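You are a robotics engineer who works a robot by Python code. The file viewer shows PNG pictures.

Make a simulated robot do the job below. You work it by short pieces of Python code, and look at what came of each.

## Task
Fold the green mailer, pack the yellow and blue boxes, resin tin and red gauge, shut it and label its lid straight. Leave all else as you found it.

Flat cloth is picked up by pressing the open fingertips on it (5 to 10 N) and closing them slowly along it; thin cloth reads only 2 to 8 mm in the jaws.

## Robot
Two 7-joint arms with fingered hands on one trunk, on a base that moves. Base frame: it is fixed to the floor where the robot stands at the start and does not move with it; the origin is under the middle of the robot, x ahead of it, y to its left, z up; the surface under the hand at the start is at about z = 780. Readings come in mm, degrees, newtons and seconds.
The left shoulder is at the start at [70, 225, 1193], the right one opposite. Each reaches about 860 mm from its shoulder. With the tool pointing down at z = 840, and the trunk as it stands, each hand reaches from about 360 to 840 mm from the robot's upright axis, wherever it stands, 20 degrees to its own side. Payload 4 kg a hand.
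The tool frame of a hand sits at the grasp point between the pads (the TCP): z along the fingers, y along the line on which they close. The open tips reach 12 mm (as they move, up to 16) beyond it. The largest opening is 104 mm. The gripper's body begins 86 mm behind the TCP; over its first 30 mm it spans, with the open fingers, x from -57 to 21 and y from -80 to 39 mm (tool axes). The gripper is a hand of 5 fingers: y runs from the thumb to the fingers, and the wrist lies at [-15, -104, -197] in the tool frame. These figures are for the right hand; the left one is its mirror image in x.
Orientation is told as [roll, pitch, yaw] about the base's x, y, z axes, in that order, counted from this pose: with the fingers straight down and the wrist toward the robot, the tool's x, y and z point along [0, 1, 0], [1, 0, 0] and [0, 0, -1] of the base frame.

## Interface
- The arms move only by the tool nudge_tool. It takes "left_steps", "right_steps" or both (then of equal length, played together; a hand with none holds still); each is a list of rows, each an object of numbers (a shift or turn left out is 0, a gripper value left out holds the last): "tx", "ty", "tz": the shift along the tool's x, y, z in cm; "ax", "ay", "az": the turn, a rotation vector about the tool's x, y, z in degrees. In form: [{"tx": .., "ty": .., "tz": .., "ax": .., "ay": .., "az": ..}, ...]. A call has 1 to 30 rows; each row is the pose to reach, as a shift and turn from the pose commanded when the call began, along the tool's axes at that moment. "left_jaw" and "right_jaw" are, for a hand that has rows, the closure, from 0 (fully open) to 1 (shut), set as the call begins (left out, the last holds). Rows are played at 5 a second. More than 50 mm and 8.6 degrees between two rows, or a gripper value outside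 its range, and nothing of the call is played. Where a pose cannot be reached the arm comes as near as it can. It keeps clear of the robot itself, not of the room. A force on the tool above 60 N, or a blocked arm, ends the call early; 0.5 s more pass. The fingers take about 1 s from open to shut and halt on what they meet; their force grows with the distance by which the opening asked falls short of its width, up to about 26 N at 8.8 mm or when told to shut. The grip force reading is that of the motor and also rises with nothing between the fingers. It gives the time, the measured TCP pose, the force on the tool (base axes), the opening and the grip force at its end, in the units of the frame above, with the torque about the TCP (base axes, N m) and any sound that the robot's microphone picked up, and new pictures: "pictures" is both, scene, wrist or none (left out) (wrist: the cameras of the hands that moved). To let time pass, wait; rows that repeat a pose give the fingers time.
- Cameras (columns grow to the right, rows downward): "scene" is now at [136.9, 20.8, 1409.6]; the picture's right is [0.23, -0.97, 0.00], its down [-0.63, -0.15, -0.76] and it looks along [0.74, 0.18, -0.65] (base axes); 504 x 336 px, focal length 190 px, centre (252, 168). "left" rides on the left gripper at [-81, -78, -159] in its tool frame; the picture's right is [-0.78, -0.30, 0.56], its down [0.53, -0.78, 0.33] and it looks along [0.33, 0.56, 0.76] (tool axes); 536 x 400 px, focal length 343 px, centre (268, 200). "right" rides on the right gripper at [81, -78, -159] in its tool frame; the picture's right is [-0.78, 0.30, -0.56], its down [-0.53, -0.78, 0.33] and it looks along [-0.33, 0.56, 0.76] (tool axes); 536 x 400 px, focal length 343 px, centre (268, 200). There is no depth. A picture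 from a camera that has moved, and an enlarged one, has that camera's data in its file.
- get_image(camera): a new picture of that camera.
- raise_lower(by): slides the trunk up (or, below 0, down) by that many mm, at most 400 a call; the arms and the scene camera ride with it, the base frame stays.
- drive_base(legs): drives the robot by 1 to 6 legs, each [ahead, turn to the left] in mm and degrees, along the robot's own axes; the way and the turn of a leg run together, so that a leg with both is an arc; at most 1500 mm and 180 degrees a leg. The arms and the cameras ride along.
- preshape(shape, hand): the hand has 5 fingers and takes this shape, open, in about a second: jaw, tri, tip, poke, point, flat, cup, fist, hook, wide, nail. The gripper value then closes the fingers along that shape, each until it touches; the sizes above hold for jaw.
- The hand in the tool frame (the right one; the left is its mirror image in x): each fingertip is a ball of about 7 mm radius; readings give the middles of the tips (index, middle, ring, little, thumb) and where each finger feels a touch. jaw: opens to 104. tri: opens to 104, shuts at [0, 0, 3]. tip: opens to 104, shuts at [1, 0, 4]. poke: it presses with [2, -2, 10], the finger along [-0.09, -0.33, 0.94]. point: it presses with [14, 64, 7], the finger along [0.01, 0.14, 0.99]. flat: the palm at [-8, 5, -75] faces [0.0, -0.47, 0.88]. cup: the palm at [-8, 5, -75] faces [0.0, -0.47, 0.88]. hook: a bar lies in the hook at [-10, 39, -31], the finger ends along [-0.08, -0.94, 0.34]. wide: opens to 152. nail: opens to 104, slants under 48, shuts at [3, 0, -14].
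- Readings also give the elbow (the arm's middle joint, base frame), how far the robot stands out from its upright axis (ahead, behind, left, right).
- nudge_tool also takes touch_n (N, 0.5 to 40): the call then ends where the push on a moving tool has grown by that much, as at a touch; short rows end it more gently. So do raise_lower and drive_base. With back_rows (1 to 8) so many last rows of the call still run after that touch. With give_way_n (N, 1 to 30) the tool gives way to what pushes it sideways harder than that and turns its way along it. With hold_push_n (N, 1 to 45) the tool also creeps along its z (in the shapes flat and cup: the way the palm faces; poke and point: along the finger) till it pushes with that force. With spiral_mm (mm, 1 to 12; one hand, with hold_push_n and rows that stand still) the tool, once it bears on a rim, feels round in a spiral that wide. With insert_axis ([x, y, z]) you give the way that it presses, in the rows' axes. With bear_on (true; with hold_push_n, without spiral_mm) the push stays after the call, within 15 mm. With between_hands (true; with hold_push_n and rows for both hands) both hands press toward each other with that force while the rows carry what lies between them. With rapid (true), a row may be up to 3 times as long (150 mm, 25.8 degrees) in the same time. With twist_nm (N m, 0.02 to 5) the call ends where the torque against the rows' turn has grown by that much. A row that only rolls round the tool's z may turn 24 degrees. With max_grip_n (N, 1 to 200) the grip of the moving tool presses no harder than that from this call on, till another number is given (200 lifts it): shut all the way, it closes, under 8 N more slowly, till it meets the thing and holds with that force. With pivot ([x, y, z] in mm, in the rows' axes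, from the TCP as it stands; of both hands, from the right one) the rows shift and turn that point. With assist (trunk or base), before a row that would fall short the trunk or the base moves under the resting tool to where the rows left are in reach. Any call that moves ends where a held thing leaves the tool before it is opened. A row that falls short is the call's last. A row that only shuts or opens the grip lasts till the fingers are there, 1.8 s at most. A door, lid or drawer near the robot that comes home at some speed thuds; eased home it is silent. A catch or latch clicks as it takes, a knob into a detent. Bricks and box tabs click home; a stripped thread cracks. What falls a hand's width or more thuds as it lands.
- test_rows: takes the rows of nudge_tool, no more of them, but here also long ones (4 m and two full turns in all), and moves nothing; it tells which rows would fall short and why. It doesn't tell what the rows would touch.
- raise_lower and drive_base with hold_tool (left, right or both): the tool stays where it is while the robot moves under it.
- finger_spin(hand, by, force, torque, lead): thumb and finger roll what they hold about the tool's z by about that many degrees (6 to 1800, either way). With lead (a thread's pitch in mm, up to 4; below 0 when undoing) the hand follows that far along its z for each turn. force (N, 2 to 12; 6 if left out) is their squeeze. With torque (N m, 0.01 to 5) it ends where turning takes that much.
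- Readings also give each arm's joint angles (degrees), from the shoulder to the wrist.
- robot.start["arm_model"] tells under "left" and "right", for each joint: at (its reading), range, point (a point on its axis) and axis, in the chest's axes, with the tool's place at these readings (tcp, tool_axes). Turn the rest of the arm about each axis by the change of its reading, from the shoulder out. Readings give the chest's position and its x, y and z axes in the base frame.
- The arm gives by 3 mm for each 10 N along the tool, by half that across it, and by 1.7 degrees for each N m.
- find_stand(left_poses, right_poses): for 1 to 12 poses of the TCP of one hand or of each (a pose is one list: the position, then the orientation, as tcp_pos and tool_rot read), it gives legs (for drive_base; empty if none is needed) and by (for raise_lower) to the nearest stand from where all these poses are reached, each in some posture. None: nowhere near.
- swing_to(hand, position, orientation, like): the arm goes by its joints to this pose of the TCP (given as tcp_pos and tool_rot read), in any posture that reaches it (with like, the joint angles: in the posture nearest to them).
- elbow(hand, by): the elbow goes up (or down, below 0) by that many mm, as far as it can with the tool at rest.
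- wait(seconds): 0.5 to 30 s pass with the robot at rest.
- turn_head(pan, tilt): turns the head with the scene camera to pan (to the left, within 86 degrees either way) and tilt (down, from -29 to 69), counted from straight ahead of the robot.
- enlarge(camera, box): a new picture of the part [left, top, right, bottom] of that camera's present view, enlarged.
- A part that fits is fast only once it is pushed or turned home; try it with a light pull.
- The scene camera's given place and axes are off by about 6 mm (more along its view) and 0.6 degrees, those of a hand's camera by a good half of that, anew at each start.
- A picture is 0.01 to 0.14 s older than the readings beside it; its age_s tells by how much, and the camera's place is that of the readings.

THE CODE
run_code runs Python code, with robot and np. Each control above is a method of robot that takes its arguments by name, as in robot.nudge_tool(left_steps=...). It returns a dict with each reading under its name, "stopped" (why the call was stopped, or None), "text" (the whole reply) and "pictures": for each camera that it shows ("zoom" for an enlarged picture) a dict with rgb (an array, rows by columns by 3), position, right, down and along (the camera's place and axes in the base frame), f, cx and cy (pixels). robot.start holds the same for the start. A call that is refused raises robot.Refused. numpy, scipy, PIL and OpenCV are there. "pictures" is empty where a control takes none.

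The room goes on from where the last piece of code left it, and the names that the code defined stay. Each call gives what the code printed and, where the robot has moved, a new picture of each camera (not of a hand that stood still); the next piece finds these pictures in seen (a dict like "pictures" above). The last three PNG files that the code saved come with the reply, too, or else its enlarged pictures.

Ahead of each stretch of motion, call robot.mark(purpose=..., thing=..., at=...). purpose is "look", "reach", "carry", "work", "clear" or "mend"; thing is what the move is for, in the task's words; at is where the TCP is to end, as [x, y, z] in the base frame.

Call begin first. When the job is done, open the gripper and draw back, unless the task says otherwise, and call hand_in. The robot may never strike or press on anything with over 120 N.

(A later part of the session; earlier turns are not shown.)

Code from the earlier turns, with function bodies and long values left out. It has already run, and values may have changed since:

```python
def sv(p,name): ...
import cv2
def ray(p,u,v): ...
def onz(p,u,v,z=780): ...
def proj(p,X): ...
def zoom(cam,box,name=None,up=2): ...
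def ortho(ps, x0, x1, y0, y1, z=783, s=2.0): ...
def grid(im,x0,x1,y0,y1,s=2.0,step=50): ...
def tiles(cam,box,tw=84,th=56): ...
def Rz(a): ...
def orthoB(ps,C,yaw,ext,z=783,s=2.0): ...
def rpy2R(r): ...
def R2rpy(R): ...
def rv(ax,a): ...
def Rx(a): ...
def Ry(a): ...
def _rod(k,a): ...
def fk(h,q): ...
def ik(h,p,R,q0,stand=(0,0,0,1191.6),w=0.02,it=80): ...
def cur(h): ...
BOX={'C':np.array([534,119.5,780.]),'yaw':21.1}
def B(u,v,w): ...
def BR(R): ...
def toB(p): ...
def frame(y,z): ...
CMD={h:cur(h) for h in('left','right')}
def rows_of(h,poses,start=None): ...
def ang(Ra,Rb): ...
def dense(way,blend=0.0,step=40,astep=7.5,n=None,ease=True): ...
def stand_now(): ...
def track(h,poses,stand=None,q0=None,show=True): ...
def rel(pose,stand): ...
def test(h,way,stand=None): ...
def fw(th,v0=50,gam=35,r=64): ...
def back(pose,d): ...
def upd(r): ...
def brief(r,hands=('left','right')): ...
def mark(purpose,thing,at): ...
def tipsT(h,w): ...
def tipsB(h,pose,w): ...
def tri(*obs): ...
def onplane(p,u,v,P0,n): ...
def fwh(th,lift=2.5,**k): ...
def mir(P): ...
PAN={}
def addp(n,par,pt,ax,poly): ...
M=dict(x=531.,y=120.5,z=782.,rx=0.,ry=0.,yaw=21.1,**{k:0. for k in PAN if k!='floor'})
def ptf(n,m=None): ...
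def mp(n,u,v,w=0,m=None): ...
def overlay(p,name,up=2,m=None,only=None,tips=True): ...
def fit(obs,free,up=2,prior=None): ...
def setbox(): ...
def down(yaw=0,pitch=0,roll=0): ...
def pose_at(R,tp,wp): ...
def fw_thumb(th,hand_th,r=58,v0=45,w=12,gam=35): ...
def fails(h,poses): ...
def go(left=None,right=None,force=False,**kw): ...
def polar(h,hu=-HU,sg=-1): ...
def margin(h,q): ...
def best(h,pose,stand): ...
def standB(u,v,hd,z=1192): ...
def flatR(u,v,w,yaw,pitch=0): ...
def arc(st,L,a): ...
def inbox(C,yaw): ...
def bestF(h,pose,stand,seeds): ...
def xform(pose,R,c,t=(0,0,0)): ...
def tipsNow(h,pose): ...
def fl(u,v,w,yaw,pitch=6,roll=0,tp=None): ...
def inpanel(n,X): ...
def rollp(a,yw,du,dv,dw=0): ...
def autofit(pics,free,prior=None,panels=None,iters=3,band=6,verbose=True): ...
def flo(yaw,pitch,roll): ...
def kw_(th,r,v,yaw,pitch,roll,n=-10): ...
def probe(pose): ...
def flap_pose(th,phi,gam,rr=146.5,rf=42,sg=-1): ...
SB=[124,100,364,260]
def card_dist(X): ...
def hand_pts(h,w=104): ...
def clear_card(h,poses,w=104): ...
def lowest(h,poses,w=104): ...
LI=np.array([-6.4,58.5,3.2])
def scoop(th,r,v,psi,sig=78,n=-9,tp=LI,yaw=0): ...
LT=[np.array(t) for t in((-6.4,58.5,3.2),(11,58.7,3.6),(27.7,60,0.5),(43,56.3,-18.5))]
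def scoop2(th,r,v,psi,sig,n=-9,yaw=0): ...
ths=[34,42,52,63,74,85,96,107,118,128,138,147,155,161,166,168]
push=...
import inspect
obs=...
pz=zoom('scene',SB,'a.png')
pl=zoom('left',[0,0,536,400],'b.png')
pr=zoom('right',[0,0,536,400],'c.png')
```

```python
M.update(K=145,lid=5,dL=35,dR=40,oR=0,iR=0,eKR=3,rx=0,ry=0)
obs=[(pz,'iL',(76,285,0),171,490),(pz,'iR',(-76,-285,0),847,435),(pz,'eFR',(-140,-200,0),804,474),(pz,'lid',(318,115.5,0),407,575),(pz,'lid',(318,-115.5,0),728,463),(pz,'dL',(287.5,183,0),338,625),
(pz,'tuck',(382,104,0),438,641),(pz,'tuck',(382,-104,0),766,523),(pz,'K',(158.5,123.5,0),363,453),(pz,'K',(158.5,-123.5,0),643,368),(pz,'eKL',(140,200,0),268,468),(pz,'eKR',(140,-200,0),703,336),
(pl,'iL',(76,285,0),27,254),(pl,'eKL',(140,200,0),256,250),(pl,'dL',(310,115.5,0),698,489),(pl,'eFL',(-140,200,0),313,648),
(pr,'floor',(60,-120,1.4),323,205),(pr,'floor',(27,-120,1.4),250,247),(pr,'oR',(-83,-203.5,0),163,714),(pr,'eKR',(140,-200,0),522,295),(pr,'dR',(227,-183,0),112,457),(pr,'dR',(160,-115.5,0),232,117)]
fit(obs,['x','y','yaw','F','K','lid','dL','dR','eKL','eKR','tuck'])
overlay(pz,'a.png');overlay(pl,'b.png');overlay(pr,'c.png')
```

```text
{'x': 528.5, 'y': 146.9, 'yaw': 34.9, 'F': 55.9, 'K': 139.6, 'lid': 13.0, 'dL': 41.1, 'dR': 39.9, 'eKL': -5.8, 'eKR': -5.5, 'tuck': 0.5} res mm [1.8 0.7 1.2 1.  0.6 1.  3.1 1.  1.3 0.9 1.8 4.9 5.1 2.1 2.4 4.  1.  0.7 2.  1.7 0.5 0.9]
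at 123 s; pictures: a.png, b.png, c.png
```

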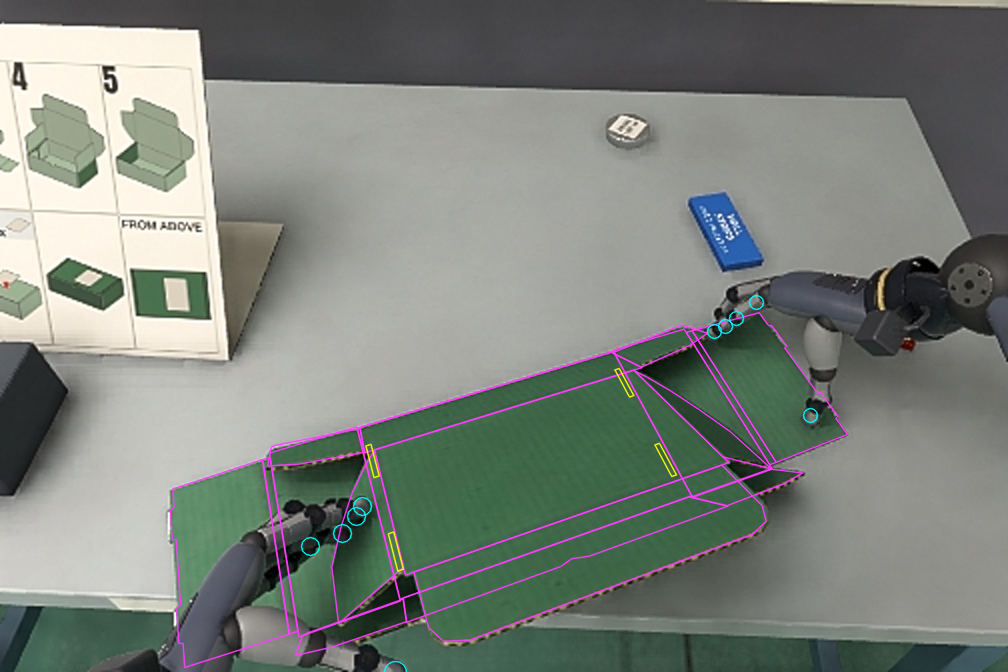

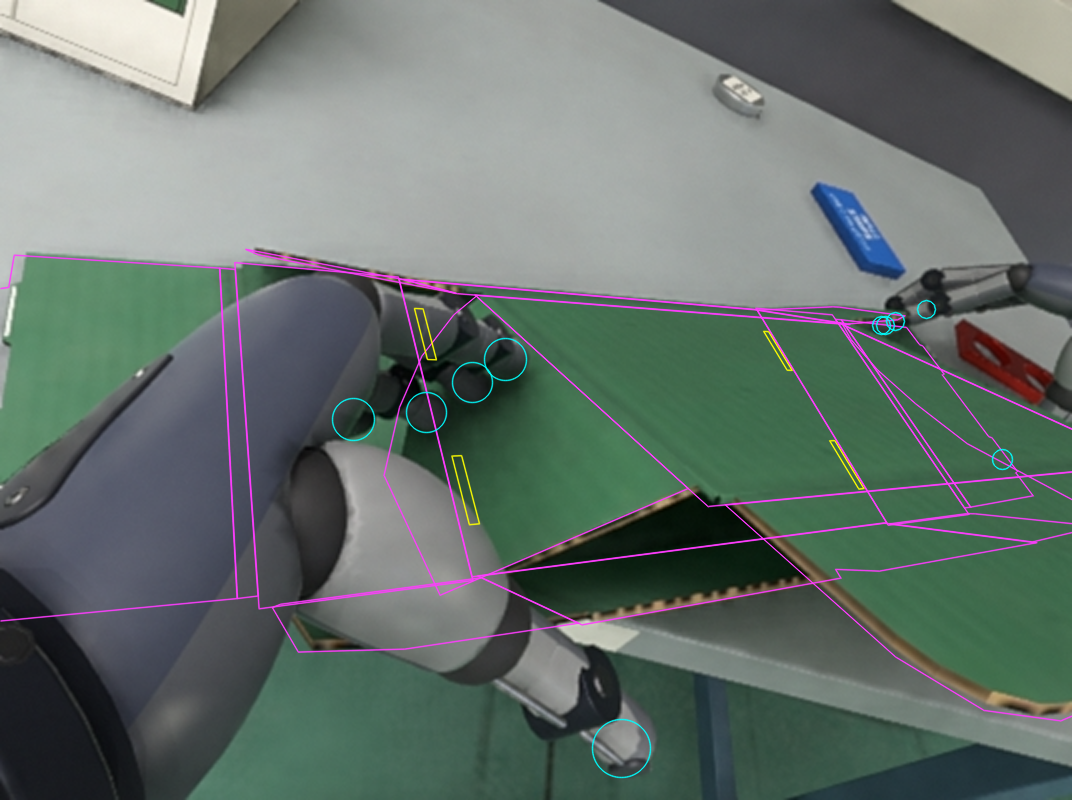

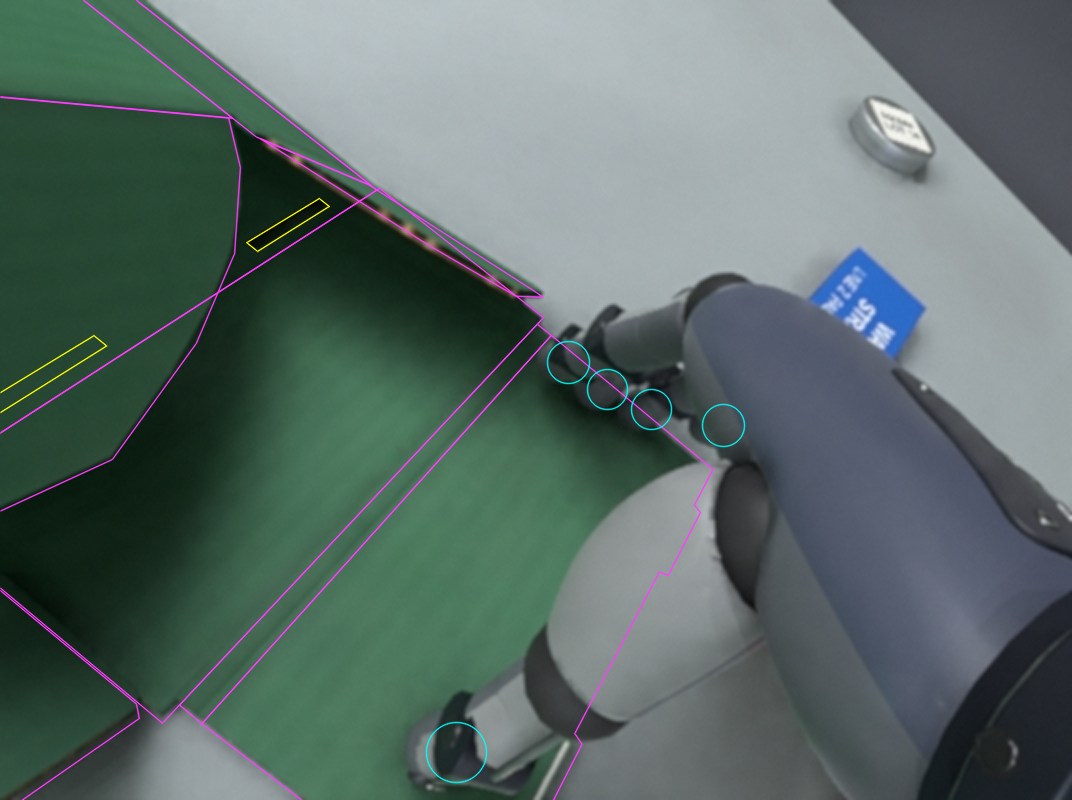

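```python
BOX.update(C=np.array([528.3,146.9])) if 'C' in BOX and len(BOX['C'])==2 else None
print(BOX)
P0,R0_=CMD['left'];RB=Rz(BOX['yaw']).T@R0_;print(RB.round(2))
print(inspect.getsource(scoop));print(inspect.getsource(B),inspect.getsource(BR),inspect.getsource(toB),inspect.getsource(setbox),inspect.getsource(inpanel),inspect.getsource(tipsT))
print(LT,LI)
am=robot.start['arm_model']['left'];print(am if not isinstance(am,dict) else {k:(v if k!='joints' else [(j['range']) for j in v]) for k,v in am.items()})
```

```text
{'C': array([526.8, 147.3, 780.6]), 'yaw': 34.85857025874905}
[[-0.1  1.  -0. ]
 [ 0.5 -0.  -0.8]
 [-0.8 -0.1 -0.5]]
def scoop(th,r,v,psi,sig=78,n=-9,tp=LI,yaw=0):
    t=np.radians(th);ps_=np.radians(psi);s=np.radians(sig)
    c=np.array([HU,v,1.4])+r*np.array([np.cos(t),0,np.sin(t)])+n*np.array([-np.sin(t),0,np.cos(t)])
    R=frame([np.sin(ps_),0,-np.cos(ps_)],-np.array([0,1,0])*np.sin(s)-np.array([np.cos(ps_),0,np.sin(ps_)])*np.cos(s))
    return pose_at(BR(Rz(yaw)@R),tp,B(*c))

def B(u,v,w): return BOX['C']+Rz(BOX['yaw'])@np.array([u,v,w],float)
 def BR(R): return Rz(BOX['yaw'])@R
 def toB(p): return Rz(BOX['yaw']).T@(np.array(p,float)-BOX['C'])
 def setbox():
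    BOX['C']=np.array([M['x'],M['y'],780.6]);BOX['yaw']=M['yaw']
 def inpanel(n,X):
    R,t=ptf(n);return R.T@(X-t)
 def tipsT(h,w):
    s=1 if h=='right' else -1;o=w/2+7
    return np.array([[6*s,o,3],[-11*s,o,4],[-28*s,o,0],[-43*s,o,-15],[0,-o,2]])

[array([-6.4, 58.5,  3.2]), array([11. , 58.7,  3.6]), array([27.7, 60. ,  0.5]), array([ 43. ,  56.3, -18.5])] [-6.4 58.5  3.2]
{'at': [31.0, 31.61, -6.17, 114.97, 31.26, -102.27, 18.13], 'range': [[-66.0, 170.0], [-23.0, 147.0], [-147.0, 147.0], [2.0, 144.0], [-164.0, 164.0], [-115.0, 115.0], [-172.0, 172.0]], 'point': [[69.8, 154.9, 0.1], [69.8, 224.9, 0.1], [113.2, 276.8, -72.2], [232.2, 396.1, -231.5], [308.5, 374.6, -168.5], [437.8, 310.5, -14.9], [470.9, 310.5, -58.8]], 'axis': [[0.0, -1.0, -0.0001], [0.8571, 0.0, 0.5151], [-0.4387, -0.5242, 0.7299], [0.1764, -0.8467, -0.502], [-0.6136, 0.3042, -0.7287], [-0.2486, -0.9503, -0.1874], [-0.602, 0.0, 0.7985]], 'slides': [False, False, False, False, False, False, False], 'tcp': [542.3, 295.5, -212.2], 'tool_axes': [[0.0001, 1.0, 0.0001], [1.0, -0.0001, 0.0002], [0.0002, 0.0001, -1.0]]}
at 123 s; pictures: none, as the robot has not moved
```

```python
setbox()
def hsph(h,w=104):
    s=1 if h=='right' else -1;o=w/2+7;out=[]
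    def ch(name,pts):
        for k,((a,ra),(b,rb)) in enumerate(zip(pts[:-1],pts[1:])):
            a=np.array(a,float);b=np.array(b,float);n=max(2,int(np.linalg.norm(b-a)/8))
            for t in np.linspace(0,1,n,endpoint=(k==len(pts)-2)):
                out.append((name+('' if (k==0 and t==0) else '%d'%(k+1)),(a+(b-a)*t)*[s,1,1],ra+(rb-ra)*t))
    for nm,x,zt in(('I',6,3),('M',-11,4),('R',-28,0),('L',-43,-15)):
        ch(nm,[((x,o,zt),7),((x,max(o-2,0.55*o+22),zt-38),10),((x*0.97,28,-80),12)])
    ch('T',[((0,-o,2),7),((0,min(-o-3,-0.6*o-18),-22),10),((3,-o*0.5-25,-55),13),((2,-50,-90),19)])
    ch('P',[((-15,-20,-110),24),((-15,-65,-150),34),((-15,-104,-197),46)])
    ch('P',[((-35,15,-90),16),((-35,-20,-110),22)]);ch('P',[((0,15,-90),16),((0,-20,-110),20)])
    out.append(('cam',np.array([81*s,-78,-159.]),24))
    return [o_[0] for o_ in out],np.array([o_[1] for o_ in out]),np.array([o_[2] for o_ in out])
def pdist(n,X,m=None):
    R,t=ptf(n,m);Q=(X-t)@R;poly=PAN[n]['poly'][:,:2].astype(np.float32)
    d=np.array([max(0,-cv2.pointPolygonTest(poly,(float(q[0]),float(q[1])),True)) for q in Q])
    return np.hypot(d,Q[:,2])-1.4,Q
def clr(h,pose,m=None,w=104,lim=8,only=None,skip=()):
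    N,P,Rr=hsph(h,w);X=pose[0]+P@pose[1].T;o=[]
    for n in PAN:
        if (only and n not in only) or n in skip: continue
        d,Q=pdist(n,X,m);d=d-Rr;k=int(np.argmin(d))
        if d[k]<lim: o.append('%s:%s %.0f(%d,%d)'%(n,N[k],d[k],Q[k,0],Q[k,1]))
    z=X[:,2]-Rr-780.6;on=(X[:,0]*np.cos(np.radians(11.8))+X[:,1]*np.sin(np.radians(11.8))+Rr)>423
    if on.any() and z[on].min()<lim: o.append('table:%s %.0f'%(np.array(N)[on][np.argmin(z[on])],z[on].min()))
    return ' '.join(o)
def mm(**k): m=dict(M);m.update(k);return m
print(clr('left',cur('left')))
IDX=np.array([-6,59,3.])
def Lp(u,v,w,slope,yaw=0,pitch=0,tp=IDX):
    "left hand coming from the left; slope: 90 = straight down"
    return pose_at(down(yaw,pitch,0)@Ry(90-slope),tp,B(u,v,w))
print((Rz(BOX['yaw']).T@Lp(0,0,0,33)[1]).round(2))
```

```text
dL:R -2(220,159)
[[ 0.   1.   0. ]
 [ 0.5 -0.   0.8]
 [ 0.8  0.  -0.5]]
at 123 s; pictures: none, as the robot has not moved
```

```python
def Lp(u,v,w,slope,yaw=0,pitch=0,tp=IDX):
    return pose_at(down(yaw,pitch,0)@Ry(-(90-slope)),tp,B(u,v,w))
print((Rz(BOX['yaw']).T@Lp(0,0,0,33)[1]).round(2), toB(CMD['left'][0]+CMD['left'][1]@IDX))
rows=[Lp(-42,129,85,38,-2,3),Lp(-43,126,84,45,-3,2),Lp(-44,123,82,53,-4,0),Lp(-46,120,78,61,-5,-2),Lp(-50,118,71,68,-5,-4),Lp(-56,117,58,73,-5,-6),Lp(-61,117,46,75,-5,-7),Lp(-63,117,40,75,-5,-7)]
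ms=[mm(K=140,lid=13,dL=38),mm(K=141,lid=13,dL=35),mm(K=142,lid=13,dL=30),mm(K=145,lid=12,dL=27),mm(K=149,lid=11,dL=22,F=48),mm(K=157,lid=8,dL=18,F=38),mm(K=163,lid=6,dL=17,F=28),mm(K=165,lid=6,dL=17,F=25)]
print(ang(CMD['left'][1],rows[0][1]))
for p,m in zip(rows,ms): print(tipsB('left',p,104)[[0,2,4]].round(0).tolist(),clr('left',p,m))
print(fails('left',rows));track('left',rows,show=2)
```

```text
[[ 0.   1.  -0. ]
 [ 0.5 -0.  -0.8]
 [-0.8  0.  -0.5]] [-43.4 132.7  85.3]
9.002812163415294
[[-42.0, 129.0, 85.0], [-40.0, 152.0, 60.0], [-159.0, 138.0, 75.0]] lid:I 5(231,128) dL:M -2(224,139)
[[-43.0, 126.0, 84.0], [-41.0, 152.0, 62.0], [-160.0, 137.0, 76.0]] lid:I 3(232,125) dL:M -2(225,137)
[[-44.0, 123.0, 82.0], [-42.0, 152.0, 64.0], [-161.0, 137.0, 79.0]] lid:I -0(231,122) dL:M -3(226,136)
[[-46.0, 120.0, 78.0], [-44.0, 151.0, 64.0], [-163.0, 136.0, 80.0]] lid:I -1(230,120) dL:M -2(226,133)
[[-50.0, 118.0, 71.0], [-48.0, 151.0, 61.0], [-167.0, 134.0, 78.0]] lid:I -1(230,118) dL:M -2(227,132)
[[-56.0, 117.0, 58.0], [-54.0, 150.0, 51.0], [-172.0, 133.0, 70.0]] lid:I 1(229,117) dL:M 1(227,130)
[[-61.0, 117.0, 46.0], [-59.0, 151.0, 40.0], [-177.0, 133.0, 60.0]] lid:I 1(230,116) dL:M 1(228,131)
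[[-63.0, 117.0, 40.0], [-61.0, 151.0, 34.0], [-179.0, 133.0, 54.0]] lid:I 0(230,117) dL:M -0(229,131)
None
0 [  4.  55. -56. 136. -16. -38. 117.] 0.0 0.0 elb [  94.  486. -201.] wr [ 224.  205. -230.]
2 [ 18.  51. -64. 141.   1. -62. 102.] 0.1 0.0 elb [ 147.  469. -209.] wr [ 237.  173. -184.]
4 [ 28.  41. -68. 140.  10. -86.  92.] 0.0 0.0 elb [ 199.  425. -229.] wr [ 251.  129. -153.]
6 [ 29.  36. -71. 137.  11. -93.  90.] 0.2 0.0 elb [ 212.  402. -240.] wr [ 254.  105. -160.]
7 [ 29.  36. -71. 137.  10. -92.  90.] 0.1 0.0 elb [ 209.  402. -242.] wr [ 252.  104. -167.]
at 125 s; pictures: scene
```

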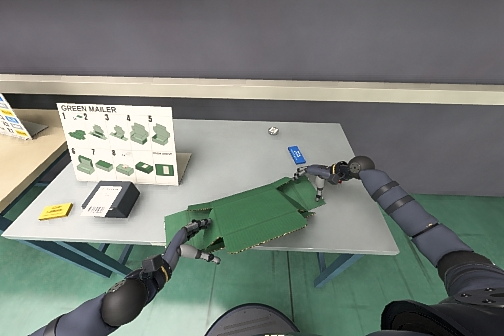

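```python
way=[CMD['left']]+rows
rr=dense(way,step=14,astep=7.8,ease=False);print(len(rr))
mark('work','green mailer rear wall',rr[-1][0])
r=go(left=rr)
print(tipsNow('left',cur('left')).round(0))
pz=zoom('scene',SB,'a.png');pl=zoom('left',[0,0,536,400],'b.png');pr=zoom('right',[0,0,536,400],'c.png')
```

```text
8
t 127.8 stopped: None
   left_force: [-0.3, 7.1, 10.6]
   left_wrist_torque: [0.4, -0.64, 0.48]
   left_grip_width: 96.3
   left_grasp_force: 0.0
   left_fingertips: [[-4.5, 62.0, 1.6], [11.6, 58.8, 3.8], [28.3, 60.2, 0.4], [43.1, 58.2, -19.0], [-1.2, -58.7, 1.9]]
   left_touch: [[-8.8, 67.7, 5.6], [7.3, 60.8, 10.9], -, -, -]
   left_joint angles: [29.0, 35.9, -71.6, 136.6, 8.5, -92.7, 90.8]
   left joints allow a turn about the tool's z of: [80.0, -30.0]
   left tcpB [-114.   130.2   51.5] cmd err [6.6 1.6 3. ] 2.0
[[ -53.  121.   45.]
 [ -55.  136.   40.]
 [ -53.  153.   38.]
 [ -52.  172.   53.]
 [-173.  133.   55.]]
at 130 s; pictures: scene, left, a.png, b.png, c.png
```

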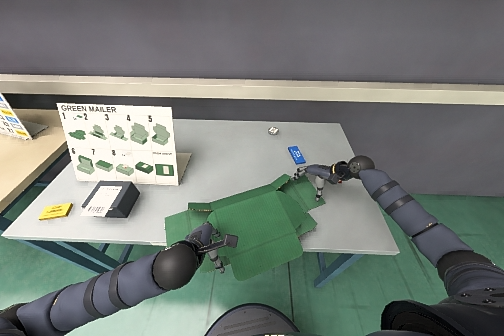

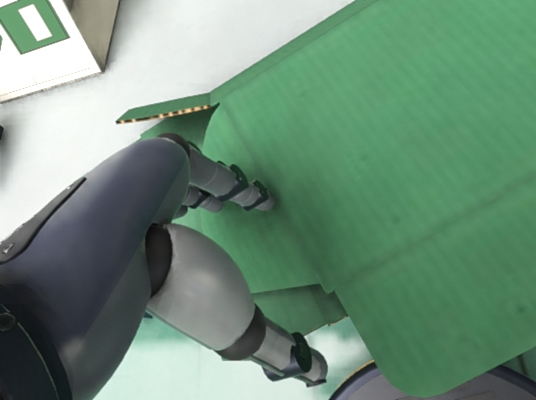

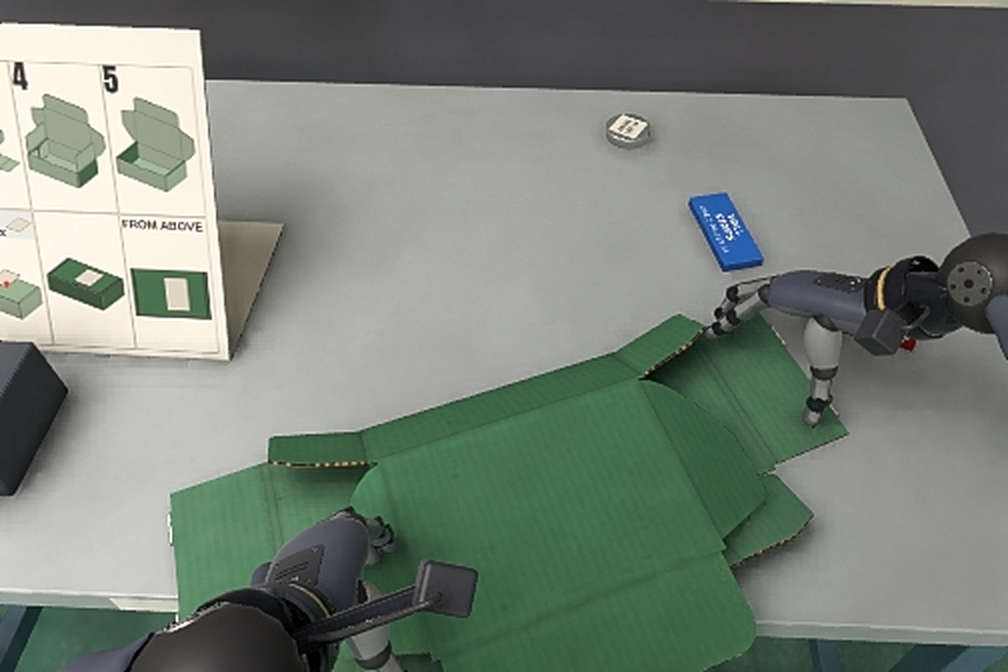

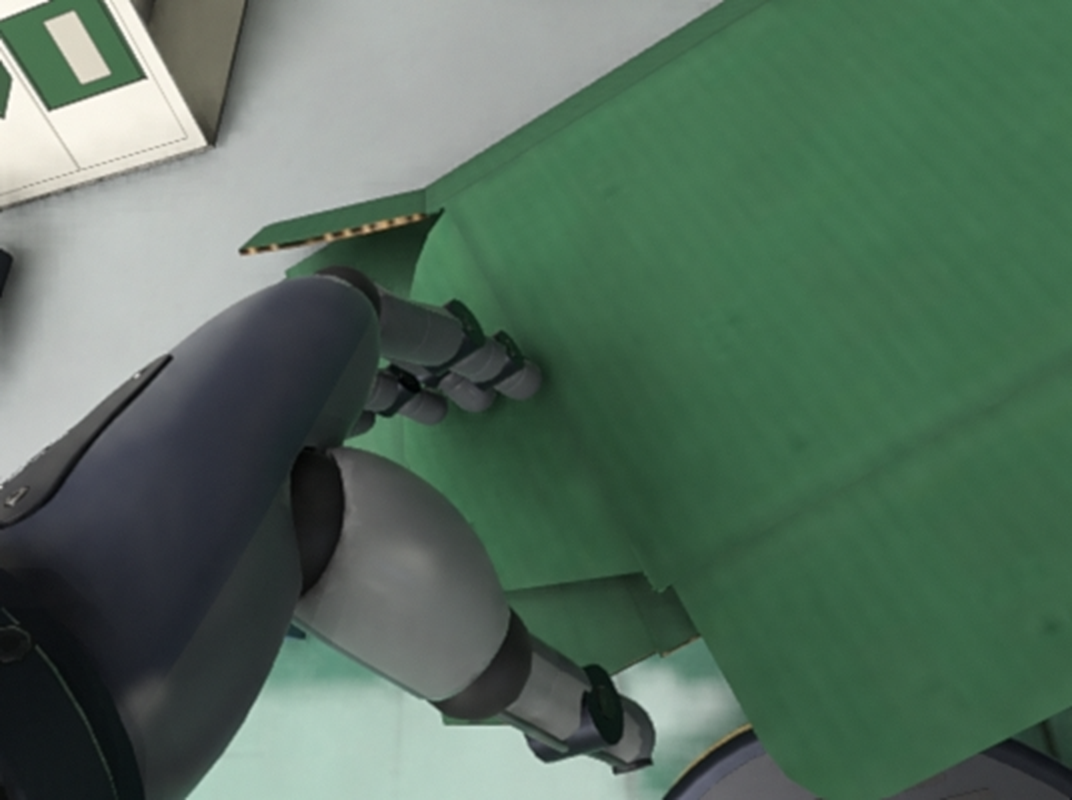

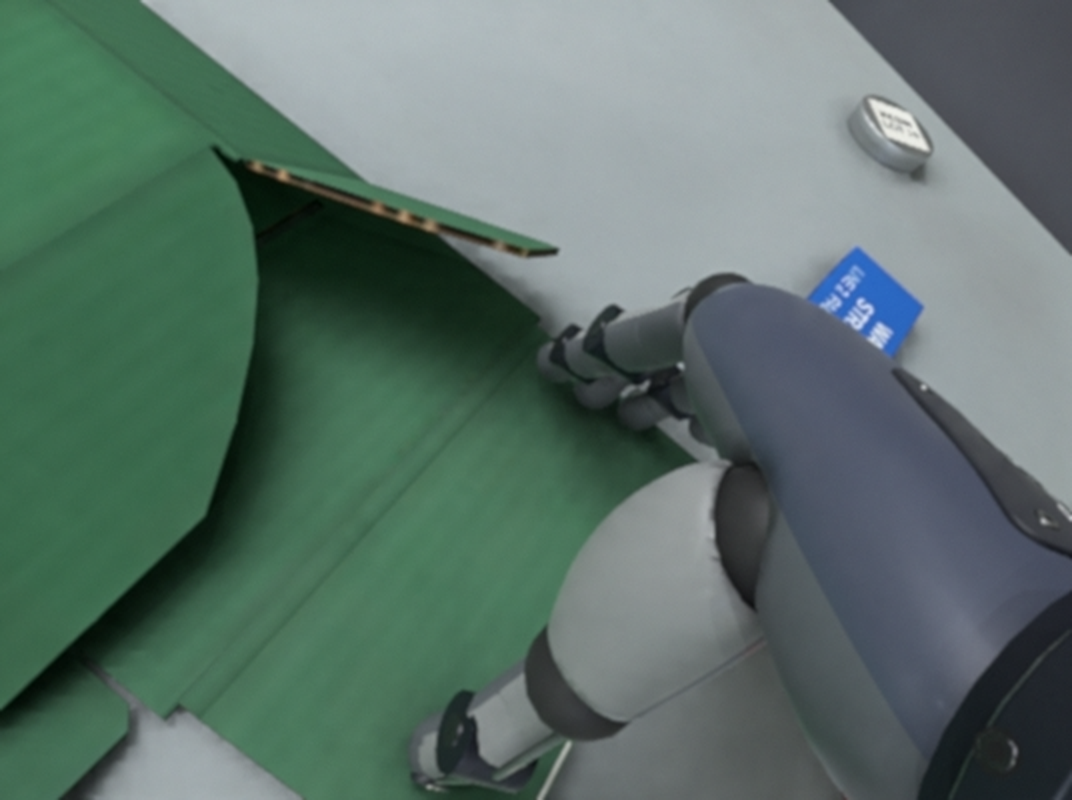

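```python
M.update(K=155,lid=12,dL=15,dR=25,F=30,eKR=-20,eKL=-20)
obs=[(pz,'iL',(76,285,0),171,493),(pz,'iR',(-76,-285,0),848,434),(pz,'eFR',(-140,-200,0),812,514),(pz,'lid',(318,-115.5,0),724,548),(pz,'dR',(287.5,-183,0),765,500),
(pz,'K',(158.5,123.5,0),372,462),(pz,'K',(158.5,-123.5,0),647,377),(pz,'eKL',(140,200,0),270,462),(pz,'eKL',(87,199,0),270,438),(pz,'eKR',(140,-200,0),706,327),(pz,'eKR',(87,-199,0),682,315),(pz,'floor',(81.5,123.5,0),361,432),(pz,'floor',(81.5,-123.5,0),615,353),
(pl,'eKL',(140,200,0),242,252),(pl,'dL',(310,115.5,0),642,573),(pl,'K',(158.5,123.5,0),435,213),
(pr,'oR',(-83,-203.5,0),165,715),(pr,'oR',(83,-203.5,0),540,320),(pr,'eKR',(140,-200,0),526,254),(pr,'eKR',(87,-199,0),559,250),(pr,'dR',(227,-183,0),207,515),(pr,'dR',(160,-115.5,0),213,147)]
fit(obs,['x','y','yaw','F','K','lid','dL','dR','eKL','eKR','eFR'])
overlay(pz,'a.png');overlay(pl,'b.png');overlay(pr,'c.png')
```

```text
{'x': 527.5, 'y': 144.4, 'yaw': 35.4, 'F': -0.6, 'K': 144.8, 'lid': 41.2, 'dL': 15.0, 'dR': 23.2, 'eKL': -15.8, 'eKR': -17.0, 'eFR': 25.1} res mm [3.  1.7 0.  0.9 0.2 2.2 1.5 1.6 3.2 2.3 4.2 1.9 2.  3.8 0.3 4.2 2.8 1.  2.3 2.9 0.7 0.2]
at 130 s; pictures: a.png, b.png, c.png
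```

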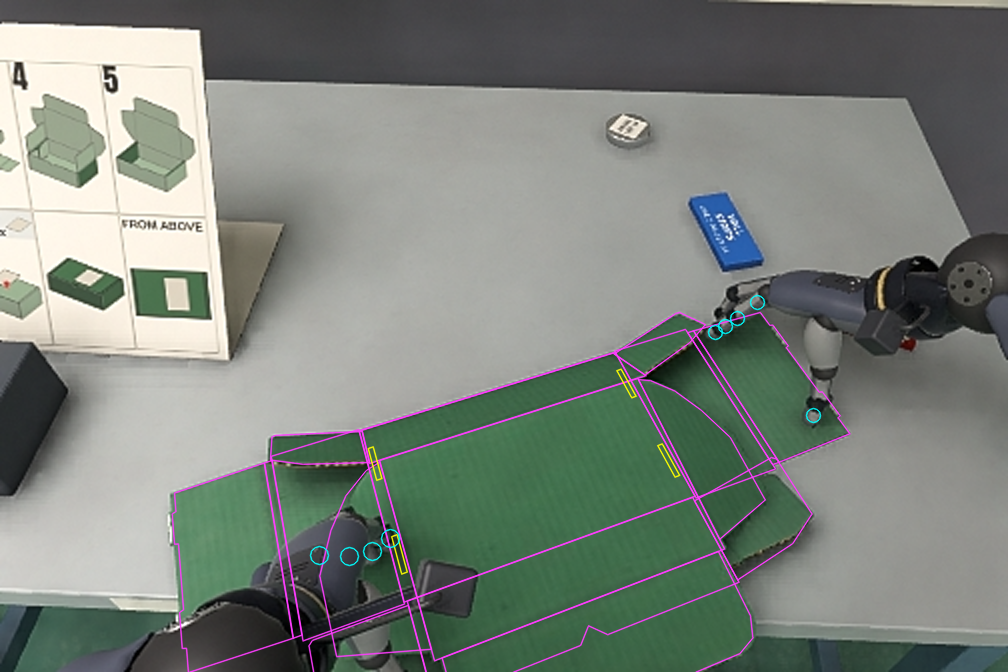

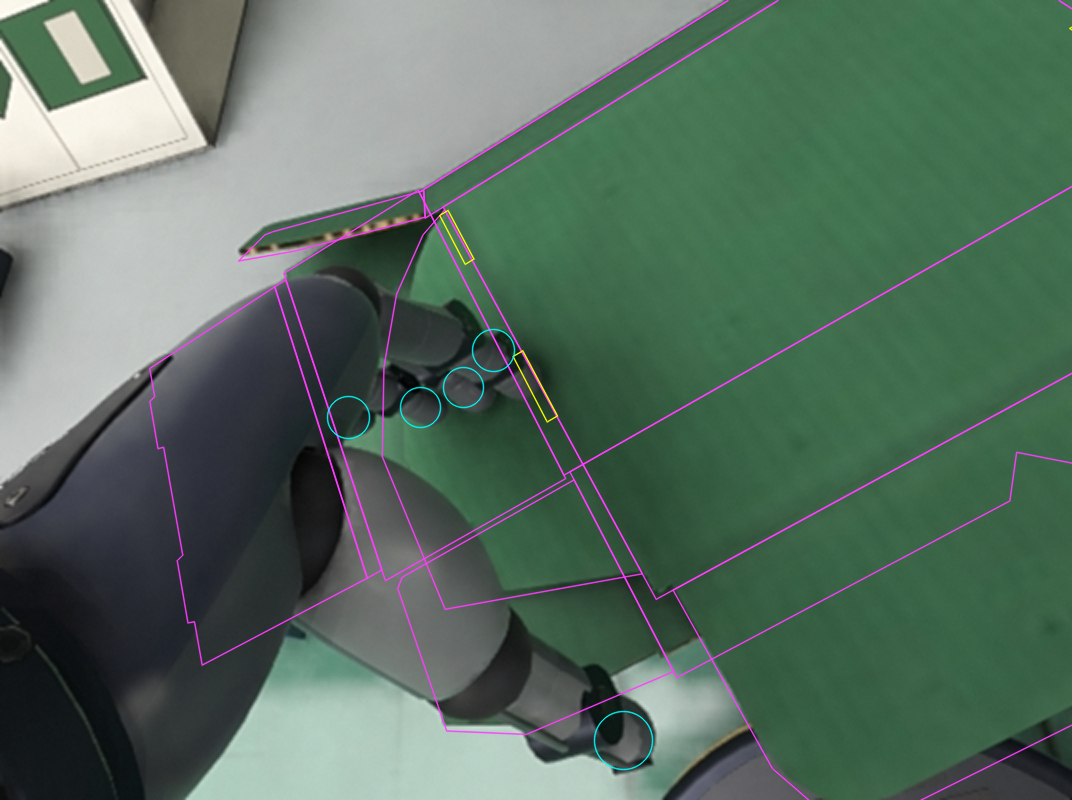

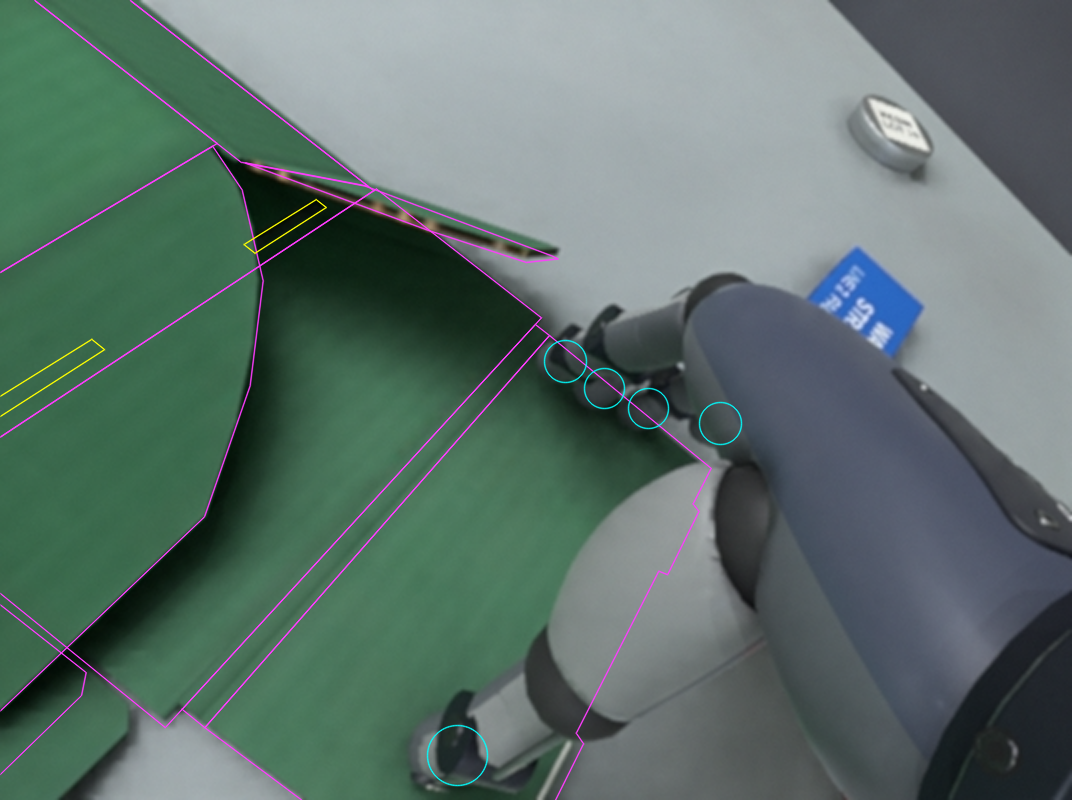

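```python
way=[CMD['left'],Lp(-53,118,62,68,-5,-5),Lp(-42,123,88,55,-4,0),Lp(-24,128,115,42,-2,2)]+[push[k] for k in (10,9,8,7,6,5,4)]
rr=dense(way,step=36,astep=8,blend=0.5);print(len(rr))
for p in rr:
    T=tipsB('left',p,104);print(T[[0,2,4]].round(0).tolist(),round(np.hypot(T[1][0]-81.5,T[1][2])),round(np.degrees(np.arctan2(T[1][2],T[1][0]-81.5))))
print(fails('left',rr),clear_card('left',rr));track('left',rr,show=3)
print(clr('left',rr[-1],mm(K=72,lid=20,dL=20,F=50,eKL=0),lim=25))
```

```text
12
[[-58.0, 118.0, 52.0], [-56.0, 151.0, 44.0], [-174.0, 134.0, 63.0]] 146 162
[[-49.0, 119.0, 70.0], [-47.0, 151.0, 58.0], [-166.0, 135.0, 76.0]] 144 155
[[-43.0, 122.0, 85.0], [-41.0, 152.0, 69.0], [-160.0, 136.0, 84.0]] 145 149
[[-34.0, 125.0, 101.0], [-32.0, 153.0, 81.0], [-151.0, 137.0, 95.0]] 145 142
[[-24.0, 128.0, 115.0], [-22.0, 153.0, 92.0], [-141.0, 137.0, 109.0]] 146 136
[[-15.0, 131.0, 125.0], [-17.0, 153.0, 99.0], [-133.0, 137.0, 127.0]] 147 132
[[-3.0, 134.0, 137.0], [-6.0, 154.0, 109.0], [-120.0, 138.0, 146.0]] 149 125
[[25.0, 137.0, 154.0], [21.0, 157.0, 126.0], [-92.0, 141.0, 168.0]] 151 113
[[57.0, 141.0, 165.0], [52.0, 160.0, 137.0], [-59.0, 144.0, 183.0]] 152 100
[[92.0, 142.0, 167.0], [85.0, 161.0, 139.0], [-24.0, 146.0, 190.0]] 152 88
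[[125.0, 142.0, 158.0], [117.0, 160.0, 131.0], [11.0, 146.0, 189.0]] 149 75
[[142.0, 142.0, 151.0], [132.0, 160.0, 123.0], [29.0, 146.0, 186.0]] 147 68
None [256, 251, 247, 241, 236, 233, 228, 211, 187, 158, 126, 110]
0 [ 28.  38. -70. 138.  10. -88.  92.] 0.0 0.0 elb [ 204.  415. -235.] wr [ 252.  117. -162.]
3 [ 18.  53. -62. 141.   1. -58. 105.] 0.0 0.0 elb [ 145.  478. -199.] wr [ 242.  183. -178.]
6 [ 17.  60. -53. 138.  10. -38. 119.] 0.0 0.0 elb [ 132.  503. -168.] wr [ 272.  225. -173.]
9 [ 39.  61. -58. 125.  44. -33. 107.] 0.0 0.0 elb [ 188.  506. -129.] wr [ 373.  256. -134.]
11 [ 47.  57. -63. 112.  62. -30.  95.] 0.0 0.0 elb [ 217.  494. -125.] wr [ 431.  270. -143.]
dL:T3 23(297,210)
at 132 s; pictures: scene
```

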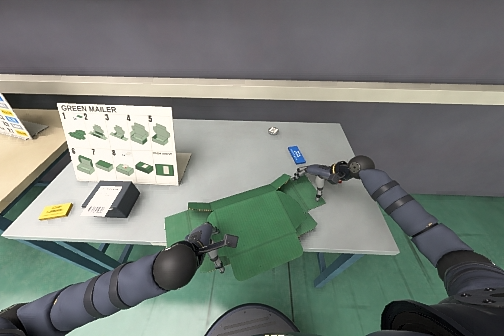

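```python
way=[CMD['left'],Lp(-53,118,62,68,-5,-5),Lp(-42,123,88,55,-4,0),Lp(-24,128,115,42,-2,2)]+[push[k] for k in (10,9,8,7,6,5)]
rr=dense(way,step=36,astep=8,blend=0.5)
mark('clear','green mailer rear wall',rr[-1][0])
r=go(left=rr)
print(tipsNow('left',cur('left')).round(0))
pz=zoom('scene',SB,'a.png');pl=zoom('left',[0,0,536,400],'b.png');pr=zoom('right',[0,0,536,400],'c.png')
```

```text
t 135.2 stopped: None
   left_force: [-1.5, -0.2, 3.1]
   left_wrist_torque: [-0.03, 0.12, -0.01]
   left_grip_width: 97.5
   left_grasp_force: 0.0
   left_fingertips: [[-5.9, 53.8, 3.3], [10.5, 59.9, 4.3], [28.3, 60.2, 0.4], [43.1, 58.2, -19.0], [-1.6, -61.5, 1.1]]
   left_touch: [-, -, -, -, [0.9, -49.6, -16.2]]
   left_joint angles: [43.3, 59.2, -60.4, 118.7, 52.6, -32.1, 101.1]
   left joints allow a turn about the tool's z of: [360.0, -160.0]
   left tcpB [ 58.5 147.6 175.2] cmd err [ 1.1 -0.4 -0.4] 0.1
[[111. 142. 164.]
 [113. 149. 148.]
 [110. 160. 134.]
 [106. 184. 131.]
 [ -0. 146. 193.]]
at 137 s; pictures: scene, left, a.png, b.png, c.png
```

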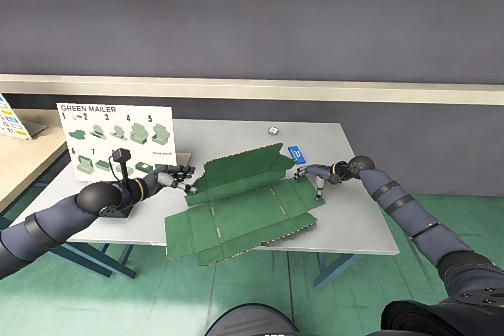

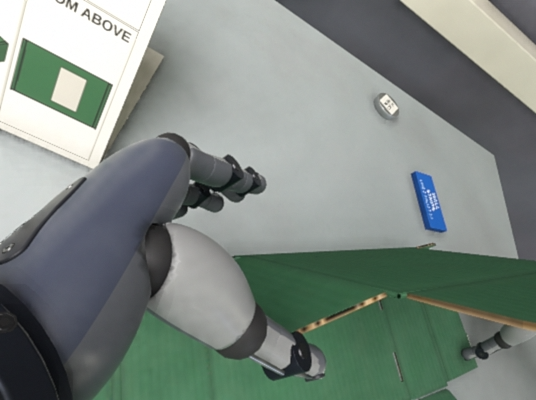

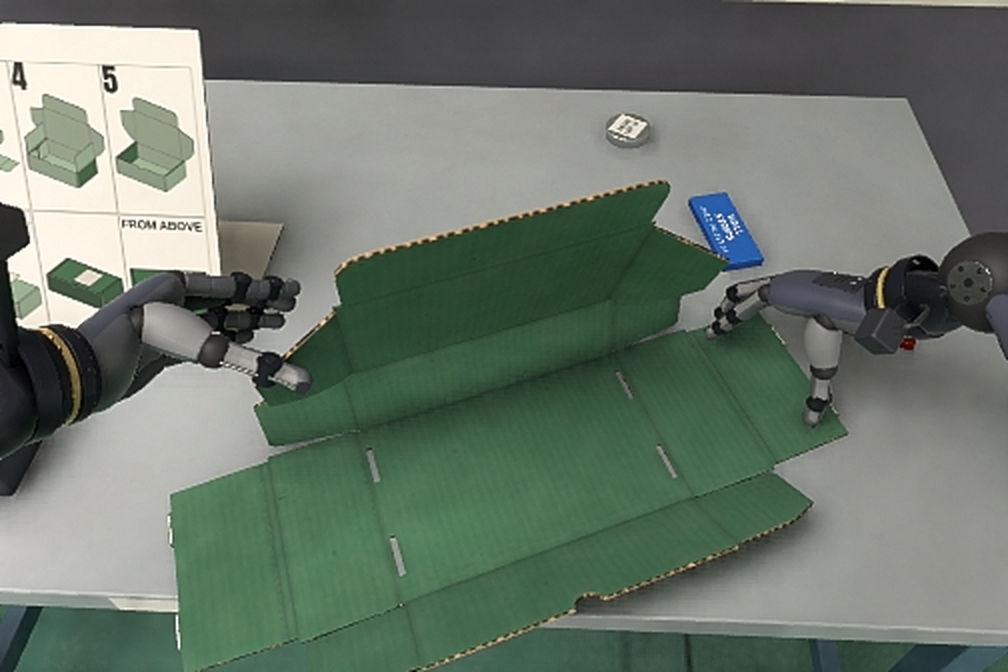

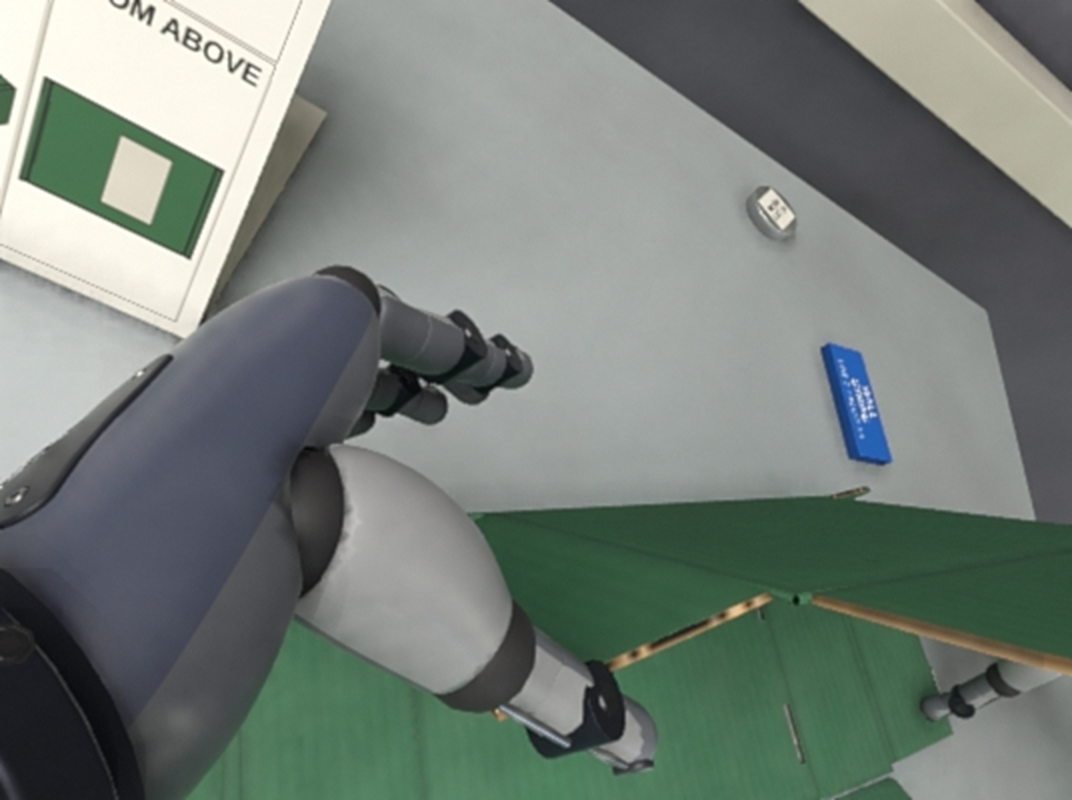

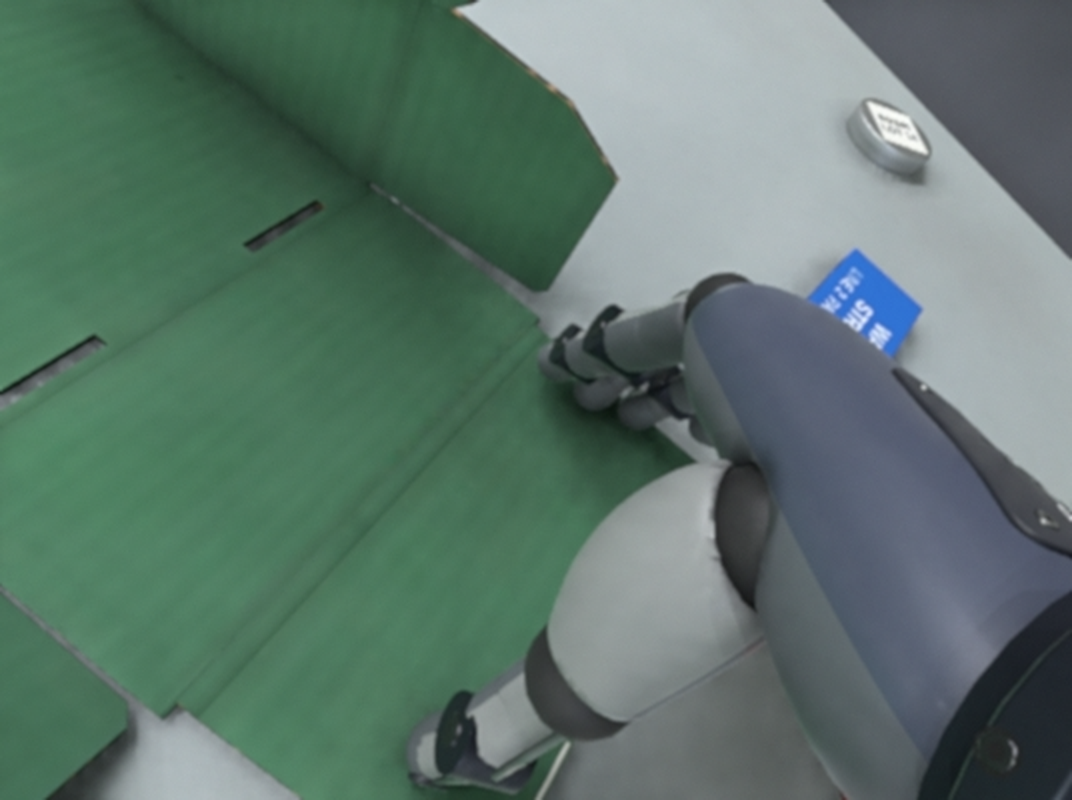

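```python
M.update(K=75,lid=35,dL=15,dR=25,F=25,eKR=-5,eKL=-5,eFR=0)
obs=[(pz,'iL',(76,285,0),171,494),(pz,'iR',(-76,-285,0),847,434),(pz,'eFR',(-140,-200,0),812,503),(pz,'lid',(318,-115.5,0),654,226),(pz,'dR',(287.5,-183,0),727,261),(pz,'lid',(318,115.5,0),337,308),
(pz,'eKL',(140,200,0),254,407),(pz,'eKL',(87,199,0),269,446),(pz,'floor',(81.5,123.5,0),359,431),(pz,'floor',(81.5,-123.5,0),613,353),(pz,'K',(158.5,115.5,0),349,377),(pz,'K',(158.5,-115.5,0),611,301),(pz,'F',(-147.5,0,0),583,597),
(pz,'floor',(60,120,1.4),369,449),(pz,'floor',(-60,120,1.4),402,575),(pz,'floor',(60,-120,1.4),617,372),(pz,'floor',(-60,-120,1.4),675,477),
(pl,'dL',(310,115.5,0),770,598),(pl,'dL',(287.5,183,0),497,714),
(pr,'oR',(-83,-203.5,0),165,715),(pr,'oR',(83,-203.5,0),540,320),(pr,'eKR',(140,-200,0),617,179),(pr,'eKR',(87,-199,0),544,291),(pr,'floor',(60,-120,1.4),321,205),(pr,'floor',(27,-120,1.4),248,247)]
fit(obs,['x','y','yaw','F','K','lid','dL','dR','eKL','eKR'])
overlay(pz,'a.png');overlay(pl,'b.png');overlay(pr,'c.png')
```

```text
{'x': 526.4, 'y': 145.5, 'yaw': 35.4, 'F': 31.4, 'K': 87.1, 'lid': 24.2, 'dL': 18.1, 'dR': 31.1, 'eKL': -7.5, 'eKR': -5.7} res mm [1.  1.3 0.6 3.  2.1 2.8 1.6 3.1 0.8 1.7 4.  3.3 0.3 0.5 0.7 1.4 0.4 2.  2.5 2.3 1.8 0.9 0.7 1.8 0.8]
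at 137 s; pictures: a.png, b.png, c.png
```

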